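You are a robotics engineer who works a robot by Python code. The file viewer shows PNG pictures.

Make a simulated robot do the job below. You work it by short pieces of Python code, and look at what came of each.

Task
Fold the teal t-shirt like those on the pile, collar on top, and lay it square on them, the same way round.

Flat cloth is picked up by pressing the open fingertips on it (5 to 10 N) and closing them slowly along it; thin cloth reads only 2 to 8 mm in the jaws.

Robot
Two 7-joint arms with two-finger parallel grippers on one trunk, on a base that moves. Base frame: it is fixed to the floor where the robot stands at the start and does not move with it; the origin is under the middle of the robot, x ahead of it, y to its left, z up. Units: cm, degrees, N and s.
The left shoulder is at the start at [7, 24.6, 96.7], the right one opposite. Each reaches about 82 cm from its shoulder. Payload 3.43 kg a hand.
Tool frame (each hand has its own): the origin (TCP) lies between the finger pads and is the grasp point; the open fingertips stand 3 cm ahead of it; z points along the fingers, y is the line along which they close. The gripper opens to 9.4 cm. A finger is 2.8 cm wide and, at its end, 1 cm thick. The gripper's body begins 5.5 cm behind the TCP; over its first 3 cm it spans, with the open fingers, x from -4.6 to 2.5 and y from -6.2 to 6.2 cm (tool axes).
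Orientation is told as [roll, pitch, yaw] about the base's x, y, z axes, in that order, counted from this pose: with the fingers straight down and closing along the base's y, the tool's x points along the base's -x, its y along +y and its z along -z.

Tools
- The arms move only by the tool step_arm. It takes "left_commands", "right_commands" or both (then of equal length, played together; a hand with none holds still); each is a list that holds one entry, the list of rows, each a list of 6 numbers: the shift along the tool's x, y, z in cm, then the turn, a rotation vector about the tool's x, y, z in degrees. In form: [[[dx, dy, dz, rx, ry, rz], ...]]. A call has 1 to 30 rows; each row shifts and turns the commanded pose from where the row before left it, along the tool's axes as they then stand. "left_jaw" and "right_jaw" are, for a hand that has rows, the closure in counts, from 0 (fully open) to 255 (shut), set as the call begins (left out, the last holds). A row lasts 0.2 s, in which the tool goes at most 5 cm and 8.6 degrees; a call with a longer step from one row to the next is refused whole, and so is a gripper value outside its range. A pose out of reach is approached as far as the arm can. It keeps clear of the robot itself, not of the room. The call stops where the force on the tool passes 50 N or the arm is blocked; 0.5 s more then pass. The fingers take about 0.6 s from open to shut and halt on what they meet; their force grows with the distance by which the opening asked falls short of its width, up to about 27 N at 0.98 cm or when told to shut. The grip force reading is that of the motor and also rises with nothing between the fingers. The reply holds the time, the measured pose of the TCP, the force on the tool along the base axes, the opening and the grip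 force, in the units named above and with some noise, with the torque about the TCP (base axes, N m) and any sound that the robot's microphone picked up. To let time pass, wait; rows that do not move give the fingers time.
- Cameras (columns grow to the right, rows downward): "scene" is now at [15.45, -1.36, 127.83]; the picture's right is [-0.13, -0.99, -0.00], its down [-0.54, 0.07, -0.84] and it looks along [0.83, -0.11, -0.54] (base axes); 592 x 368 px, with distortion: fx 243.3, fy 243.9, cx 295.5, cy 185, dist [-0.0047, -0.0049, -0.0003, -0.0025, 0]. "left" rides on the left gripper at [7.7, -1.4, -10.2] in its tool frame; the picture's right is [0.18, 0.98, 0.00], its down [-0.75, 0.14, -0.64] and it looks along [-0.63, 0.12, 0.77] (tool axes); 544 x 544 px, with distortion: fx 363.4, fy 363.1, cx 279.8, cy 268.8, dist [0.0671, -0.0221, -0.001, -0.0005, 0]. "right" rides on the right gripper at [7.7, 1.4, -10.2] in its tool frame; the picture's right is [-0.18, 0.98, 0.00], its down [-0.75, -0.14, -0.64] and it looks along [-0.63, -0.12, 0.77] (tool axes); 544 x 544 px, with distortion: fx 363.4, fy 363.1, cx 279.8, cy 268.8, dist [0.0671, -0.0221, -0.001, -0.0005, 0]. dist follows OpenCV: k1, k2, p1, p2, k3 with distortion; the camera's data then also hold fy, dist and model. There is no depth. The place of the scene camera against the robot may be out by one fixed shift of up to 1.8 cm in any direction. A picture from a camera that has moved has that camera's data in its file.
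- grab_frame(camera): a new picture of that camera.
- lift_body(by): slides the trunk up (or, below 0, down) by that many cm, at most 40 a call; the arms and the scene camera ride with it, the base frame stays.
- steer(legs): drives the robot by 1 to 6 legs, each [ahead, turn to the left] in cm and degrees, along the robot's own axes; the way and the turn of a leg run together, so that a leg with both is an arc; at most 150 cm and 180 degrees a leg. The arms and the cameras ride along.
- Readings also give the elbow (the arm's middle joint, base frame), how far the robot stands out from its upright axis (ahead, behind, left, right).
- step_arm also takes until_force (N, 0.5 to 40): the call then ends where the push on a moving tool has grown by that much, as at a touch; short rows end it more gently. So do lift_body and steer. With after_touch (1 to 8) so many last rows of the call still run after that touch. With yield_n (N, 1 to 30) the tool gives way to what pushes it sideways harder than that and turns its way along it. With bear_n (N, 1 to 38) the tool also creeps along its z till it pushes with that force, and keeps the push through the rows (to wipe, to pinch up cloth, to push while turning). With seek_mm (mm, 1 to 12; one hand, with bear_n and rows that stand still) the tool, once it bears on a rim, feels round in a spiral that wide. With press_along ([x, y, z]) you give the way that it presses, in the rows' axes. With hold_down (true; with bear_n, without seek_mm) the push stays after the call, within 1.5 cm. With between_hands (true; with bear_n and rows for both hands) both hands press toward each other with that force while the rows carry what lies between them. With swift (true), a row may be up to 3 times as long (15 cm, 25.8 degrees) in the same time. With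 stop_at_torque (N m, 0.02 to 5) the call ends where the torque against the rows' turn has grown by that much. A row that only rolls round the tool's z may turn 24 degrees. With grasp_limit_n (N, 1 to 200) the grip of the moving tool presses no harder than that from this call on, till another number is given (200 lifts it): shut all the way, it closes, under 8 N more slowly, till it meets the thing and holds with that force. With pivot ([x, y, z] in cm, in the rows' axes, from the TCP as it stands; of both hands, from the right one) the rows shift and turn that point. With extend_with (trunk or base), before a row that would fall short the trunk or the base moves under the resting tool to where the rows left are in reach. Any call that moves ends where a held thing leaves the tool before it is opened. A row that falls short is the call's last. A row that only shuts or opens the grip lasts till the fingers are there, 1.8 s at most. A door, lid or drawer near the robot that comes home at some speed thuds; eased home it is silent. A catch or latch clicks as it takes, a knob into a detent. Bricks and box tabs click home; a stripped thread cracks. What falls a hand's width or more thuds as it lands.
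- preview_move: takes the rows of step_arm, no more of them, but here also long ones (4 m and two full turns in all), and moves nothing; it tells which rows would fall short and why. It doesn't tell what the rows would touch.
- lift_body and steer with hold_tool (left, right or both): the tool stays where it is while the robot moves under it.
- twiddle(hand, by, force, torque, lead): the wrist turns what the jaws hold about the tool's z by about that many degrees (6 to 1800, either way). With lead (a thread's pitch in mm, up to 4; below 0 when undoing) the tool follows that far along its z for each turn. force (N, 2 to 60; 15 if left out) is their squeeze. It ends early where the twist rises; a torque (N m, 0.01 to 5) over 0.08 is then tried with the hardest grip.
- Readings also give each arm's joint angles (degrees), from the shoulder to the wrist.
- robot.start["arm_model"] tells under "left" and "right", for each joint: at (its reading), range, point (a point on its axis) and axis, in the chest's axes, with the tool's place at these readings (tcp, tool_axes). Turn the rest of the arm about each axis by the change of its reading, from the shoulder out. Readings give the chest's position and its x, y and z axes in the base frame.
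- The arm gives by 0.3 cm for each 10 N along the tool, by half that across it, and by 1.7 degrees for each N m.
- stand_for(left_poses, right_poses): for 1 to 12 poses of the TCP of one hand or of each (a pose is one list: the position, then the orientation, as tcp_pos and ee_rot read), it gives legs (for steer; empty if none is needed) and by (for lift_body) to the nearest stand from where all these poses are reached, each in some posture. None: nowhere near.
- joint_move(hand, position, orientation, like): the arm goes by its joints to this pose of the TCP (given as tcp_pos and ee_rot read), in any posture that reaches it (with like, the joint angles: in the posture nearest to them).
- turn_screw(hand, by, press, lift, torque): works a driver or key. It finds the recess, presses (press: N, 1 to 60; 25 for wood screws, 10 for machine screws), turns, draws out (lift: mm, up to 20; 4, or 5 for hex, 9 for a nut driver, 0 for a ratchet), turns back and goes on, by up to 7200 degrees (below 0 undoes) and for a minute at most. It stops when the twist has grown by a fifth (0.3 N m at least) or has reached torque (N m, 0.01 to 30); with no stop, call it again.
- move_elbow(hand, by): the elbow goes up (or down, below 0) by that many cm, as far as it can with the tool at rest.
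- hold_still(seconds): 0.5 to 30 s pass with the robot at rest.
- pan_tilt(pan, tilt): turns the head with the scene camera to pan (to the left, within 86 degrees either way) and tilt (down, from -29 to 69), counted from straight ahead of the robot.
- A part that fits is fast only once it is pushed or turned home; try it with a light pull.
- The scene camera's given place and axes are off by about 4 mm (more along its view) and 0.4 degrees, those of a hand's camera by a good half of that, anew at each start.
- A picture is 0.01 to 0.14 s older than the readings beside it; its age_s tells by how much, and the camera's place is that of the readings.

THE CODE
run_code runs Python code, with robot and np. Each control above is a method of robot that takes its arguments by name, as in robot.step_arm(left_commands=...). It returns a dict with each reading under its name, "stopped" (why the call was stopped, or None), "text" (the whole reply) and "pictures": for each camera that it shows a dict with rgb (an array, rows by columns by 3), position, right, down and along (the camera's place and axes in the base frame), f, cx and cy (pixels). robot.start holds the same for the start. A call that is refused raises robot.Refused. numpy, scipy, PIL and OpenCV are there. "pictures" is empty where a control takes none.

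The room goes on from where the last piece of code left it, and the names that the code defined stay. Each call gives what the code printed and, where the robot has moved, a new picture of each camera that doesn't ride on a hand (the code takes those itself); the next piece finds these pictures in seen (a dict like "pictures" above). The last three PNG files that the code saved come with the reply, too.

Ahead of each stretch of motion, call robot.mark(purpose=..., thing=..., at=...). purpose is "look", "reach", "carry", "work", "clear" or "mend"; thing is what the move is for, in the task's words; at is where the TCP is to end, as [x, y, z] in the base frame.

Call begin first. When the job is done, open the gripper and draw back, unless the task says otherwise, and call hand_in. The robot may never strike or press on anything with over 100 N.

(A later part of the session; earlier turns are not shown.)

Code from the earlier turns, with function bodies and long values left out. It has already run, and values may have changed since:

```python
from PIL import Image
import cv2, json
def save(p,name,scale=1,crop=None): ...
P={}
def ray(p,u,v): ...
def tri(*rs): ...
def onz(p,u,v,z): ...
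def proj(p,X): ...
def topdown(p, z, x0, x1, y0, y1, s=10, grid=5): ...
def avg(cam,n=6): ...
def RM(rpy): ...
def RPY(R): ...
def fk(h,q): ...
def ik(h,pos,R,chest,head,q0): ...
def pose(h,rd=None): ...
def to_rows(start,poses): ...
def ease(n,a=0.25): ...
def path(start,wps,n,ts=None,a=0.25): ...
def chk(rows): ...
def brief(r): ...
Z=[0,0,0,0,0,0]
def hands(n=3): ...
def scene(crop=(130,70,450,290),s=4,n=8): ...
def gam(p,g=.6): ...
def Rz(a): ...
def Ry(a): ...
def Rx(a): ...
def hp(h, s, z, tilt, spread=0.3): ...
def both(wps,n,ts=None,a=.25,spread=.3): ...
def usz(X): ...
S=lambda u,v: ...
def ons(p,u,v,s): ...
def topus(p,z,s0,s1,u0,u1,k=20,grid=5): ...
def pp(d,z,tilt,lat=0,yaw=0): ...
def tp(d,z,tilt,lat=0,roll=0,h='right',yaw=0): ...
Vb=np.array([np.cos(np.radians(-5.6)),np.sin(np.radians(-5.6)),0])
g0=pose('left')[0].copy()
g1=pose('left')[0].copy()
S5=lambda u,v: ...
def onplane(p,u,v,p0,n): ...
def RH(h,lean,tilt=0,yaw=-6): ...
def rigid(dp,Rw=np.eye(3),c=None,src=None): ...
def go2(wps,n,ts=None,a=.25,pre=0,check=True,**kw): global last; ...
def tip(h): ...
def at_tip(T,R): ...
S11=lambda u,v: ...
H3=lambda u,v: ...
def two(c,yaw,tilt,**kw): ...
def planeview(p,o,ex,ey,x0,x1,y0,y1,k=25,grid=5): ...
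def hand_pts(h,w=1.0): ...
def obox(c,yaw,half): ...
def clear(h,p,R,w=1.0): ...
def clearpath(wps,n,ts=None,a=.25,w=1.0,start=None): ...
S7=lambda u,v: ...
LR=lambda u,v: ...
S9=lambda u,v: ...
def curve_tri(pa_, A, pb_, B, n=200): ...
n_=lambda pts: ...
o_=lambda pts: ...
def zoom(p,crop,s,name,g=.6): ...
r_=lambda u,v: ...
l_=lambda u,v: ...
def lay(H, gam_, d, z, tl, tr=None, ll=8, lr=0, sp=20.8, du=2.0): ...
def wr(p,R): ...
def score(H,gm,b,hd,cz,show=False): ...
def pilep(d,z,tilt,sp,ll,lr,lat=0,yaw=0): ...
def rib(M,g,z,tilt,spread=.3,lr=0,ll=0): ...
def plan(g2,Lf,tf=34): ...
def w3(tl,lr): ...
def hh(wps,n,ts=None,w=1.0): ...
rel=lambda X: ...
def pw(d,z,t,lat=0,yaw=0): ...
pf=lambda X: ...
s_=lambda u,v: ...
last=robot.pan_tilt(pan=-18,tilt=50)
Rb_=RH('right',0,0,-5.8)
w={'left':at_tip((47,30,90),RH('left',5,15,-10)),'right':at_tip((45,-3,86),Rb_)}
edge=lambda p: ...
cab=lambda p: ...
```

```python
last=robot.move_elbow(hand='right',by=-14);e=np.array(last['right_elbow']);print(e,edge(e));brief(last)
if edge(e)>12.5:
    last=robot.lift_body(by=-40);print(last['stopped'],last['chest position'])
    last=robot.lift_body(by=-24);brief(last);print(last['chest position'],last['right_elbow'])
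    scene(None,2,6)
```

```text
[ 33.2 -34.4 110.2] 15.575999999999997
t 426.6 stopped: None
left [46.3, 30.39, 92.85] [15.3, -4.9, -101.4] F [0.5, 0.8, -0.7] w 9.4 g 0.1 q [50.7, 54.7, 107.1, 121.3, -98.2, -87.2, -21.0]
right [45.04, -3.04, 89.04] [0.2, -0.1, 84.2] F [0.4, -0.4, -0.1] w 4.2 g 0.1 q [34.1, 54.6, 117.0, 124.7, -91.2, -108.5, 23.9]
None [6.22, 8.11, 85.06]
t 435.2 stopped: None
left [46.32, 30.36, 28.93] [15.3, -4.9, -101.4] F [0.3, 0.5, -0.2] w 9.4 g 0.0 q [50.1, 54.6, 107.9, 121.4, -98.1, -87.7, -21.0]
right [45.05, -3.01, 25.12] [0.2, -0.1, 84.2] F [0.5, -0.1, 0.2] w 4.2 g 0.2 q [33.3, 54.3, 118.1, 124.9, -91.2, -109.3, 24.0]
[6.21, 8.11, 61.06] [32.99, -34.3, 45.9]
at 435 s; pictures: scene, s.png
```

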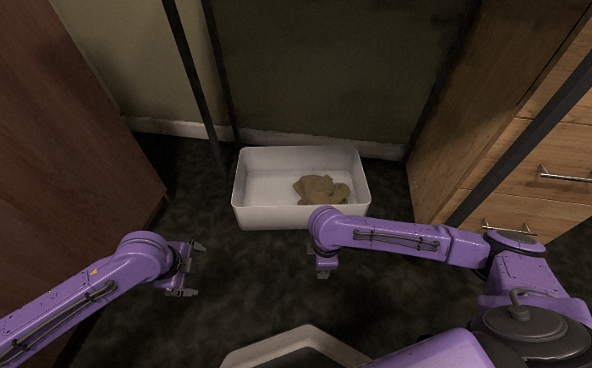

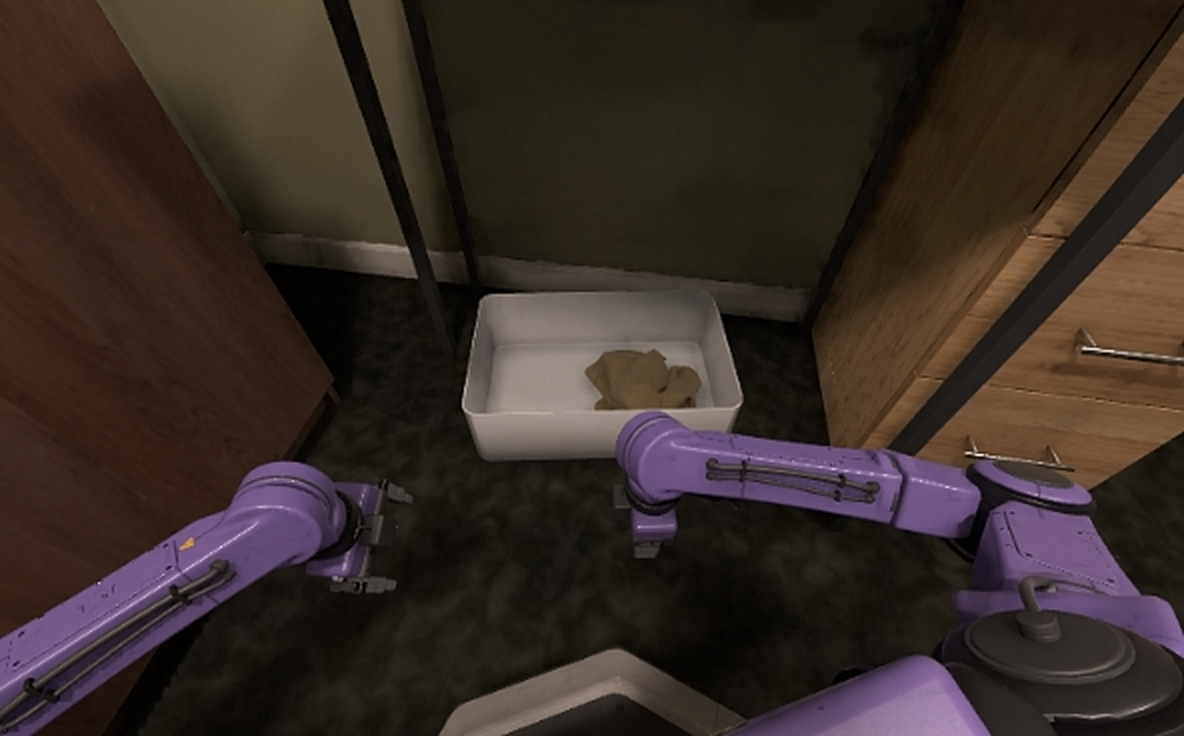

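```python
print([np.round(onz(P['s'],u/2,v/2,17),1) for u,v in [(472,413),(600,410),(735,407),(487,294),(705,290)]])
wps=[{'right':(np.r_[g1[:2]-4*Vb[:2],25.0],Rb_)},{'right':(np.r_[g1[:2],22.3],Rb_)}]
m=to_rows(pose('right'),[wps[0]['right'],wps[1]['right'],(g1,Rb_),((g0+g1)/2,Rb_),(g0,Rb_),(g0+[0,0,10],Rb_)])
print(robot.preview_move(right_commands=[m])['text'])
ok=go2(wps,12)
P['r']=avg('right',4);zoom(P['r'],(0,0,544,400),2,'h.png',.6)
for dy in (-10,0,10):print(proj(P['r'],g1+dy*np.array([-Vb[1],Vb[0],0]))*2)
print(last['right_elbow'])
```

```text
[array([72.9, 22.7, 17. ]), array([70.6, -0.3, 17. ]), array([ 68.1, -24.9,  17. ]), array([105. ,  20.2,  17. ]), array([100.1, -28.4,  17. ])]
every row is in reach
every row is in reach [(np.float64(3.11), np.float64(0.03))]
t 437.9 stopped: None
left [46.31, 30.37, 28.84] [15.3, -4.9, -101.4] F [0.6, 0.4, -0.6] w 9.4 g 0.1 q [50.0, 54.6, 107.8, 121.3, -98.3, -87.6, -21.0]
right [70.45, -1.18, 22.27] [0.0, 0.1, 84.3] F [1.2, -1.4, 0.9] w 4.2 g 0.1 q [54.0, 21.6, 123.6, 55.3, -95.3, -102.3, -16.4]
[[ 422.1 -288.1]]
[[556.92 366.42]]
[[615.55 648.74]]
[42.2, -18.7, 46.1]
at 438 s; pictures: scene, h.png
```

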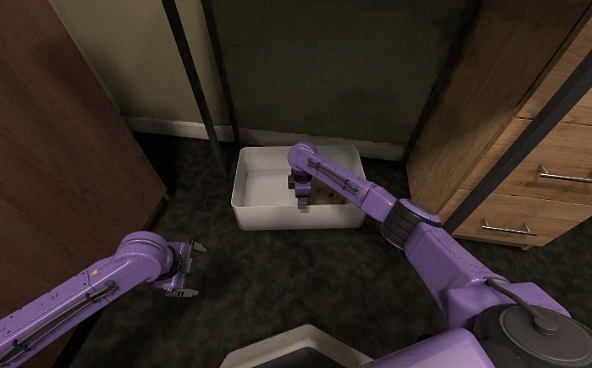

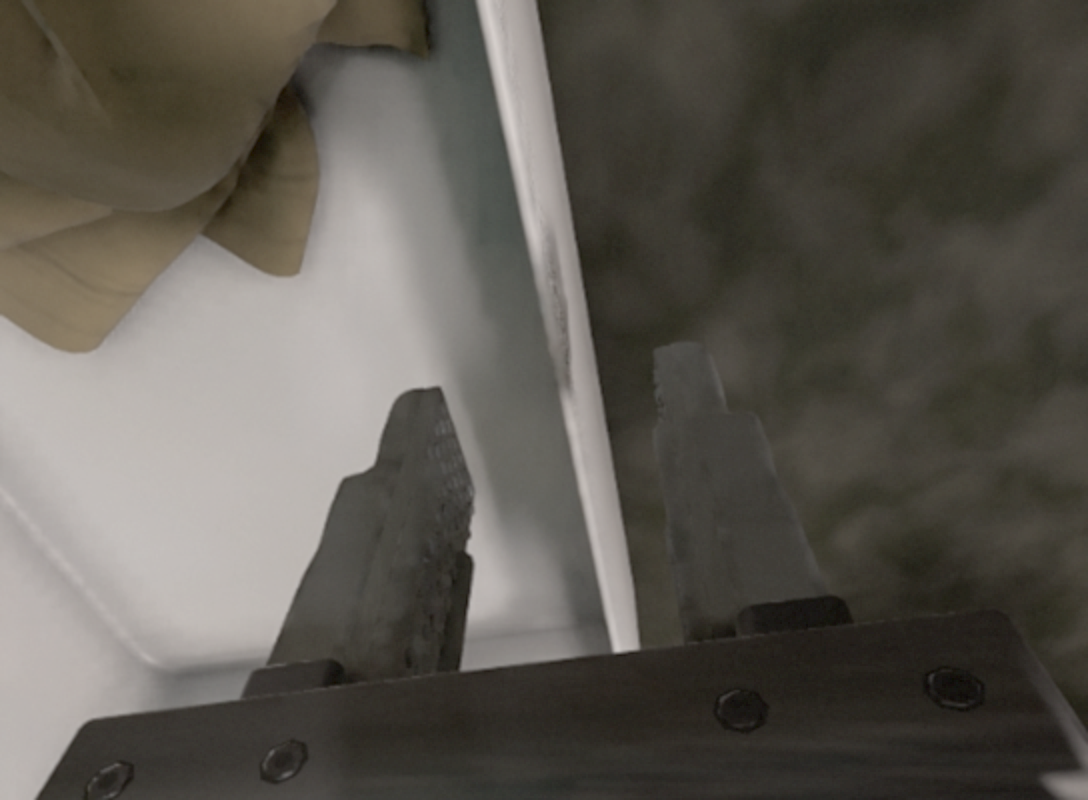

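```python
sh=-0.25*Vb
ok=go2([{'right':(g1+sh,Rb_)}],5,until_force=8)
last=robot.step_arm(right_commands=[[Z]*6],right_jaw=255,grasp_limit_n=15);brief(last)
robot.mark(purpose='carry',thing='floor bin (put it back where it stood)',at=list(map(float,g0+sh)))
if 0.1<last['right_width']<2.5:
    ok=go2([{'right':(g0+sh,Rb_)}],22)
scene(None,2,6)
print(last['right_elbow'])
```

```text
every row is in reach [(np.float64(1.41), np.float64(0.04))]
t 440.6 stopped: None
left [46.31, 30.37, 28.84] [15.3, -4.9, -101.4] F [0.4, 0.2, -1.0] w 9.4 g 0.0 q [50.0, 54.6, 107.8, 121.3, -98.3, -87.6, -21.0]
right [70.21, -1.08, 16.85] [-0.1, 0.1, 84.2] F [0.7, -1.2, 0.0] w 4.2 g 0.0 q [53.3, 17.6, 119.5, 45.2, -99.1, -91.3, -23.9]
t 443.3 stopped: None
left [46.31, 30.37, 28.84] [15.3, -4.9, -101.4] F [0.5, 0.4, -0.9] w 9.4 g 0.1 q [50.0, 54.6, 107.8, 121.3, -98.3, -87.6, -21.0]
right [70.24, -1.09, 16.93] [-0.1, 0.1, 84.3] F [-0.1, -1.1, 0.9] w 0.75 g 16.2 q [53.5, 17.6, 119.4, 45.2, -98.8, -91.4, -23.8]
every row is in reach [(np.float64(1.82), np.float64(0.01))]
t 448.2 stopped: None
left [46.3, 30.36, 28.82] [15.3, -4.9, -101.4] F [0.2, 0.7, -0.7] w 9.4 g 0.0 q [50.1, 54.6, 107.8, 121.4, -98.2, -87.6, -21.0]
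right [40.21, 1.92, 16.82] [-0.1, 0.0, 84.0] F [2.8, -1.1, 0.0] w 0.75 g 16.3 q [25.9, 42.9, 110.1, 117.3, -109.3, -103.4, 26.8]
[31.7, -30.2, 40.7]
at 448 s; pictures: scene, s.png
```

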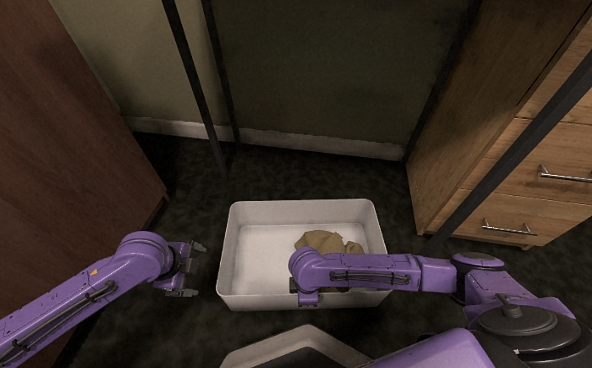

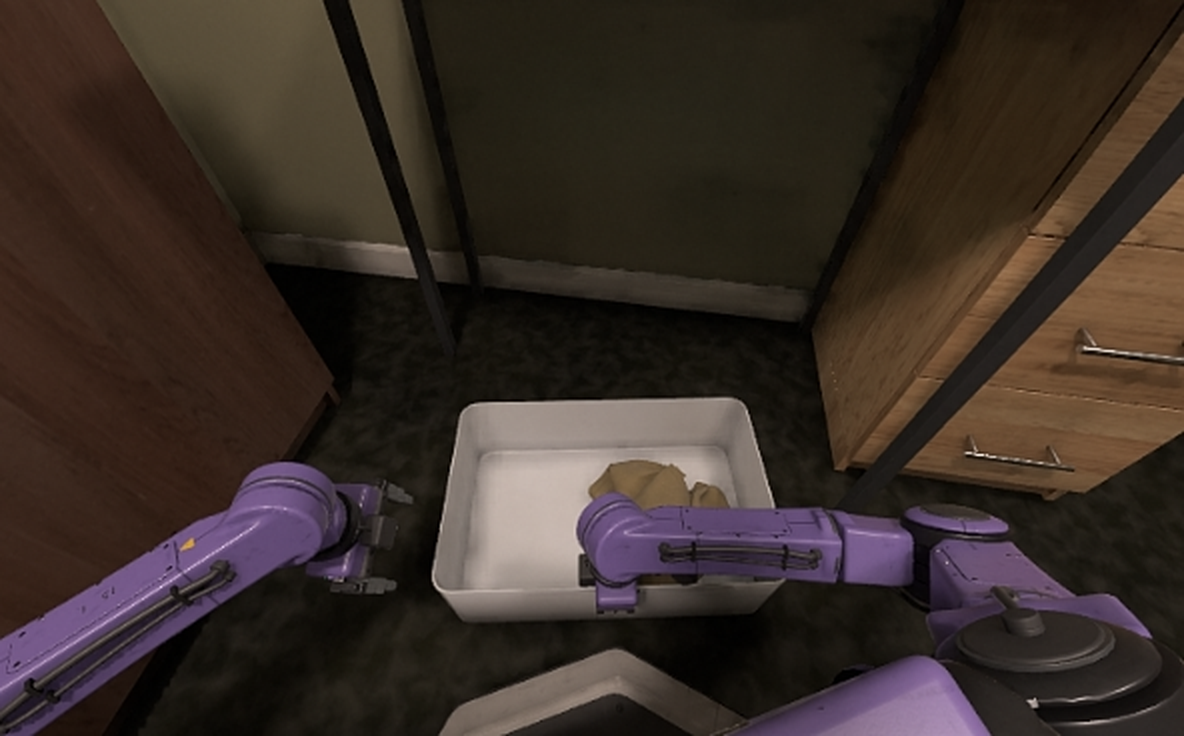

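```python
C=np.array([onz(P['s'],u/2,v/2,17) for u,v in [(441,589),(784,579),(738,398),(470,403)]]);print(np.round(C,1),C.mean(0))
robot.mark(purpose='clear',thing='floor bin',at=[42.0,1.0,90.0])
ok=go2([{'right':(g0+sh+[0,0,6.5],Rb_)},{'right':(g0+[1.5,-1,10],Rb_)}],7,pre=3,right_jaw=60)
e=np.array(last['right_elbow']);print(e,edge(e))
if ok and edge(e)>12.5:
    last=robot.lift_body(by=40);print(last['stopped'])
    last=robot.lift_body(by=20);brief(last);print(last['chest position'])
    P['s']=avg('scene',16);save(P['s'],'s.png',2)
    u,v=proj(P['s'],[110.5,15.4,90])[0];zoom(P['s'],(int(u)-40,int(v)-32,int(u)+40,int(v)+32),12,'h.png',.8)
p0=robot.start['pictures']['scene'];im=np.ascontiguousarray(cv2.resize(p0['rgb'],None,fx=2,fy=2))
for q in proj(p0,C): cv2.circle(im,(int(q[0]*2),int(q[1]*2)),4,(255,0,0),-1)
Image.fromarray(im).save('t.png')
```

```text
[[ 43.   26.1  17. ]
 [ 38.  -22.3  17. ]
 [ 69.9 -26.1  17. ]
 [ 75.2  23.1  17. ]] [56.52  0.2  17.  ]
every row is in reach [(np.float64(2.02), np.float64(0.07))]
t 451.1 stopped: None
left [46.3, 30.36, 28.84] [15.3, -4.9, -101.4] F [0.3, 0.7, -0.6] w 9.4 g 0.1 q [50.0, 54.5, 107.8, 121.3, -98.3, -87.5, -21.0]
right [41.93, 0.71, 27.03] [-0.1, 0.0, 84.0] F [0.2, 0.1, -0.4] w 7.16 g 0.1 q [35.0, 48.4, 115.4, 128.8, -88.6, -118.0, 36.5]
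[ 34.2 -31.9  44.5] 15.349999999999998
None
t 459.4 stopped: None
left [46.33, 30.37, 88.78] [15.2, -4.9, -101.4] F [0.3, 0.8, -1.0] w 9.4 g 0.0 q [50.1, 54.6, 107.8, 121.3, -98.2, -87.6, -21.0]
right [41.95, 0.73, 86.93] [0.0, 0.0, 84.0] F [1.1, -0.6, 1.0] w 7.16 g 0.1 q [34.8, 48.3, 115.6, 128.8, -88.5, -118.2, 36.5]
[6.25, 8.12, 121.01]
at 459 s; pictures: scene, s.png, h.png, t.png
```

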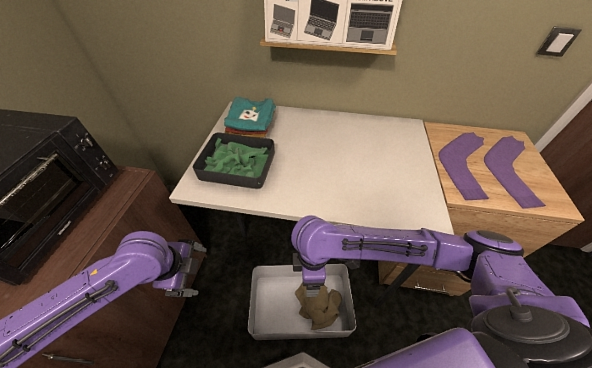

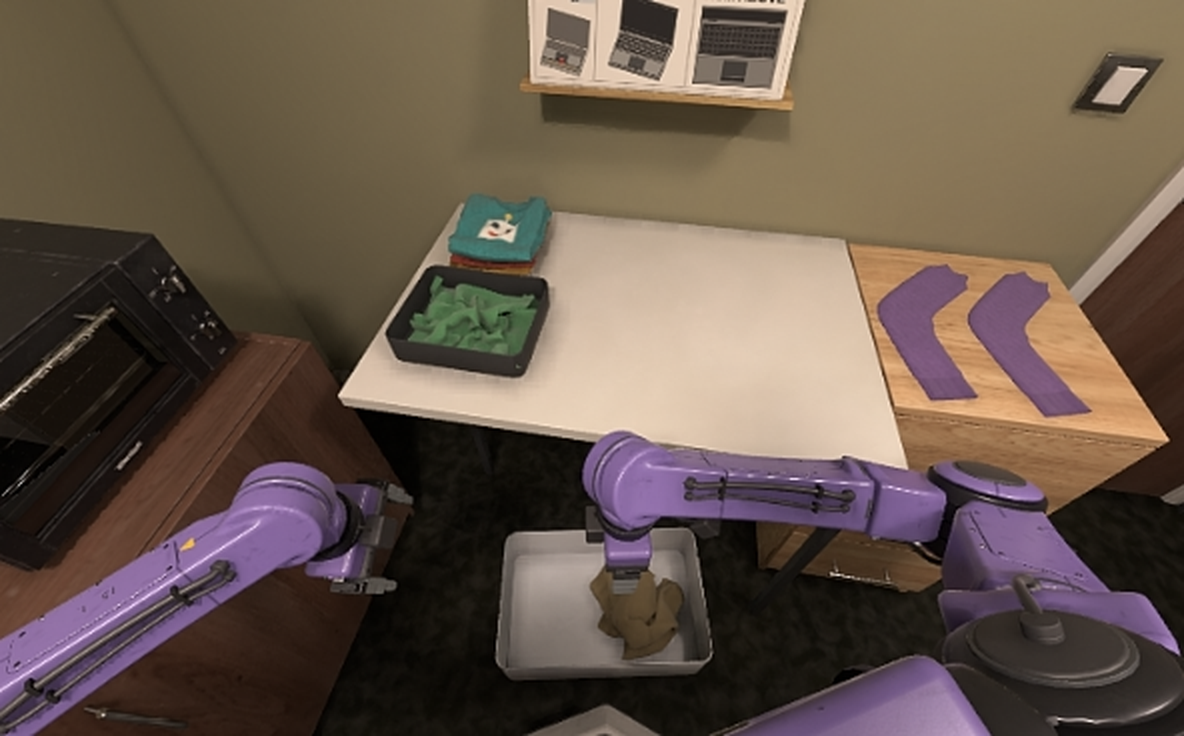

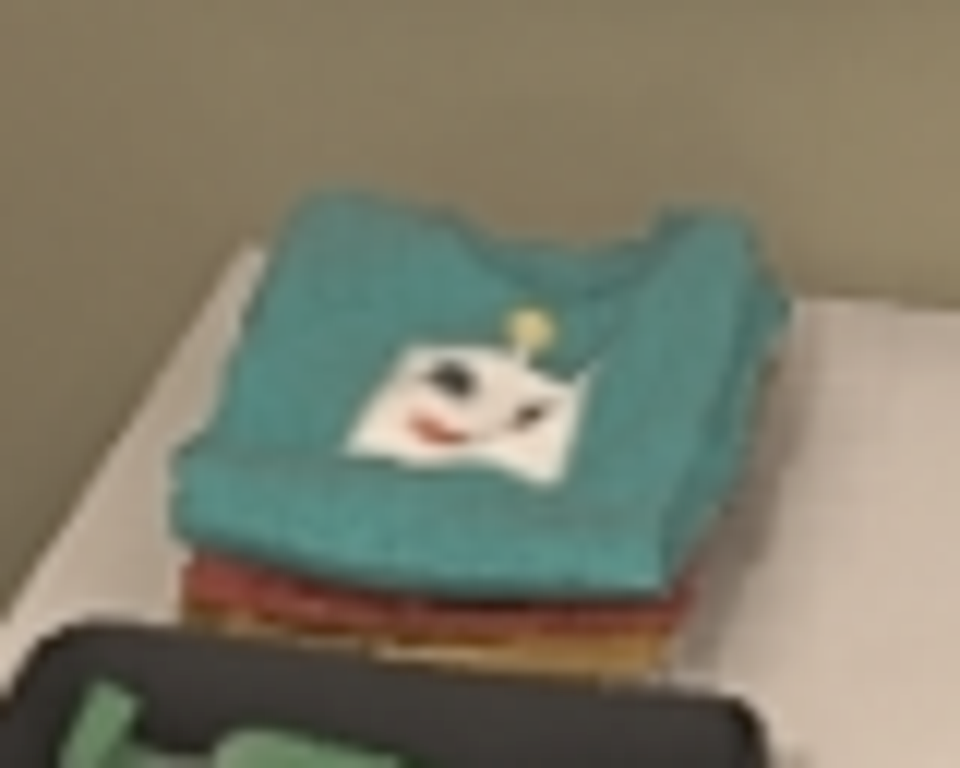

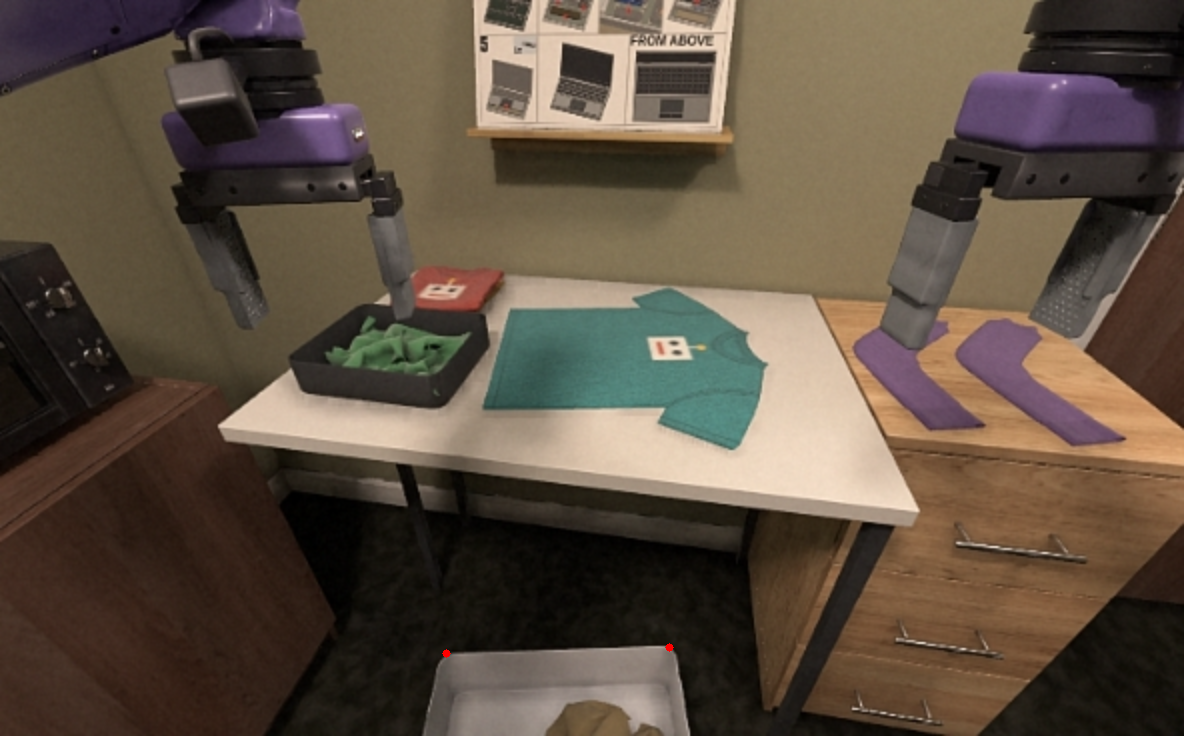

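Request:
hand_in()

```text
Handed in.
```

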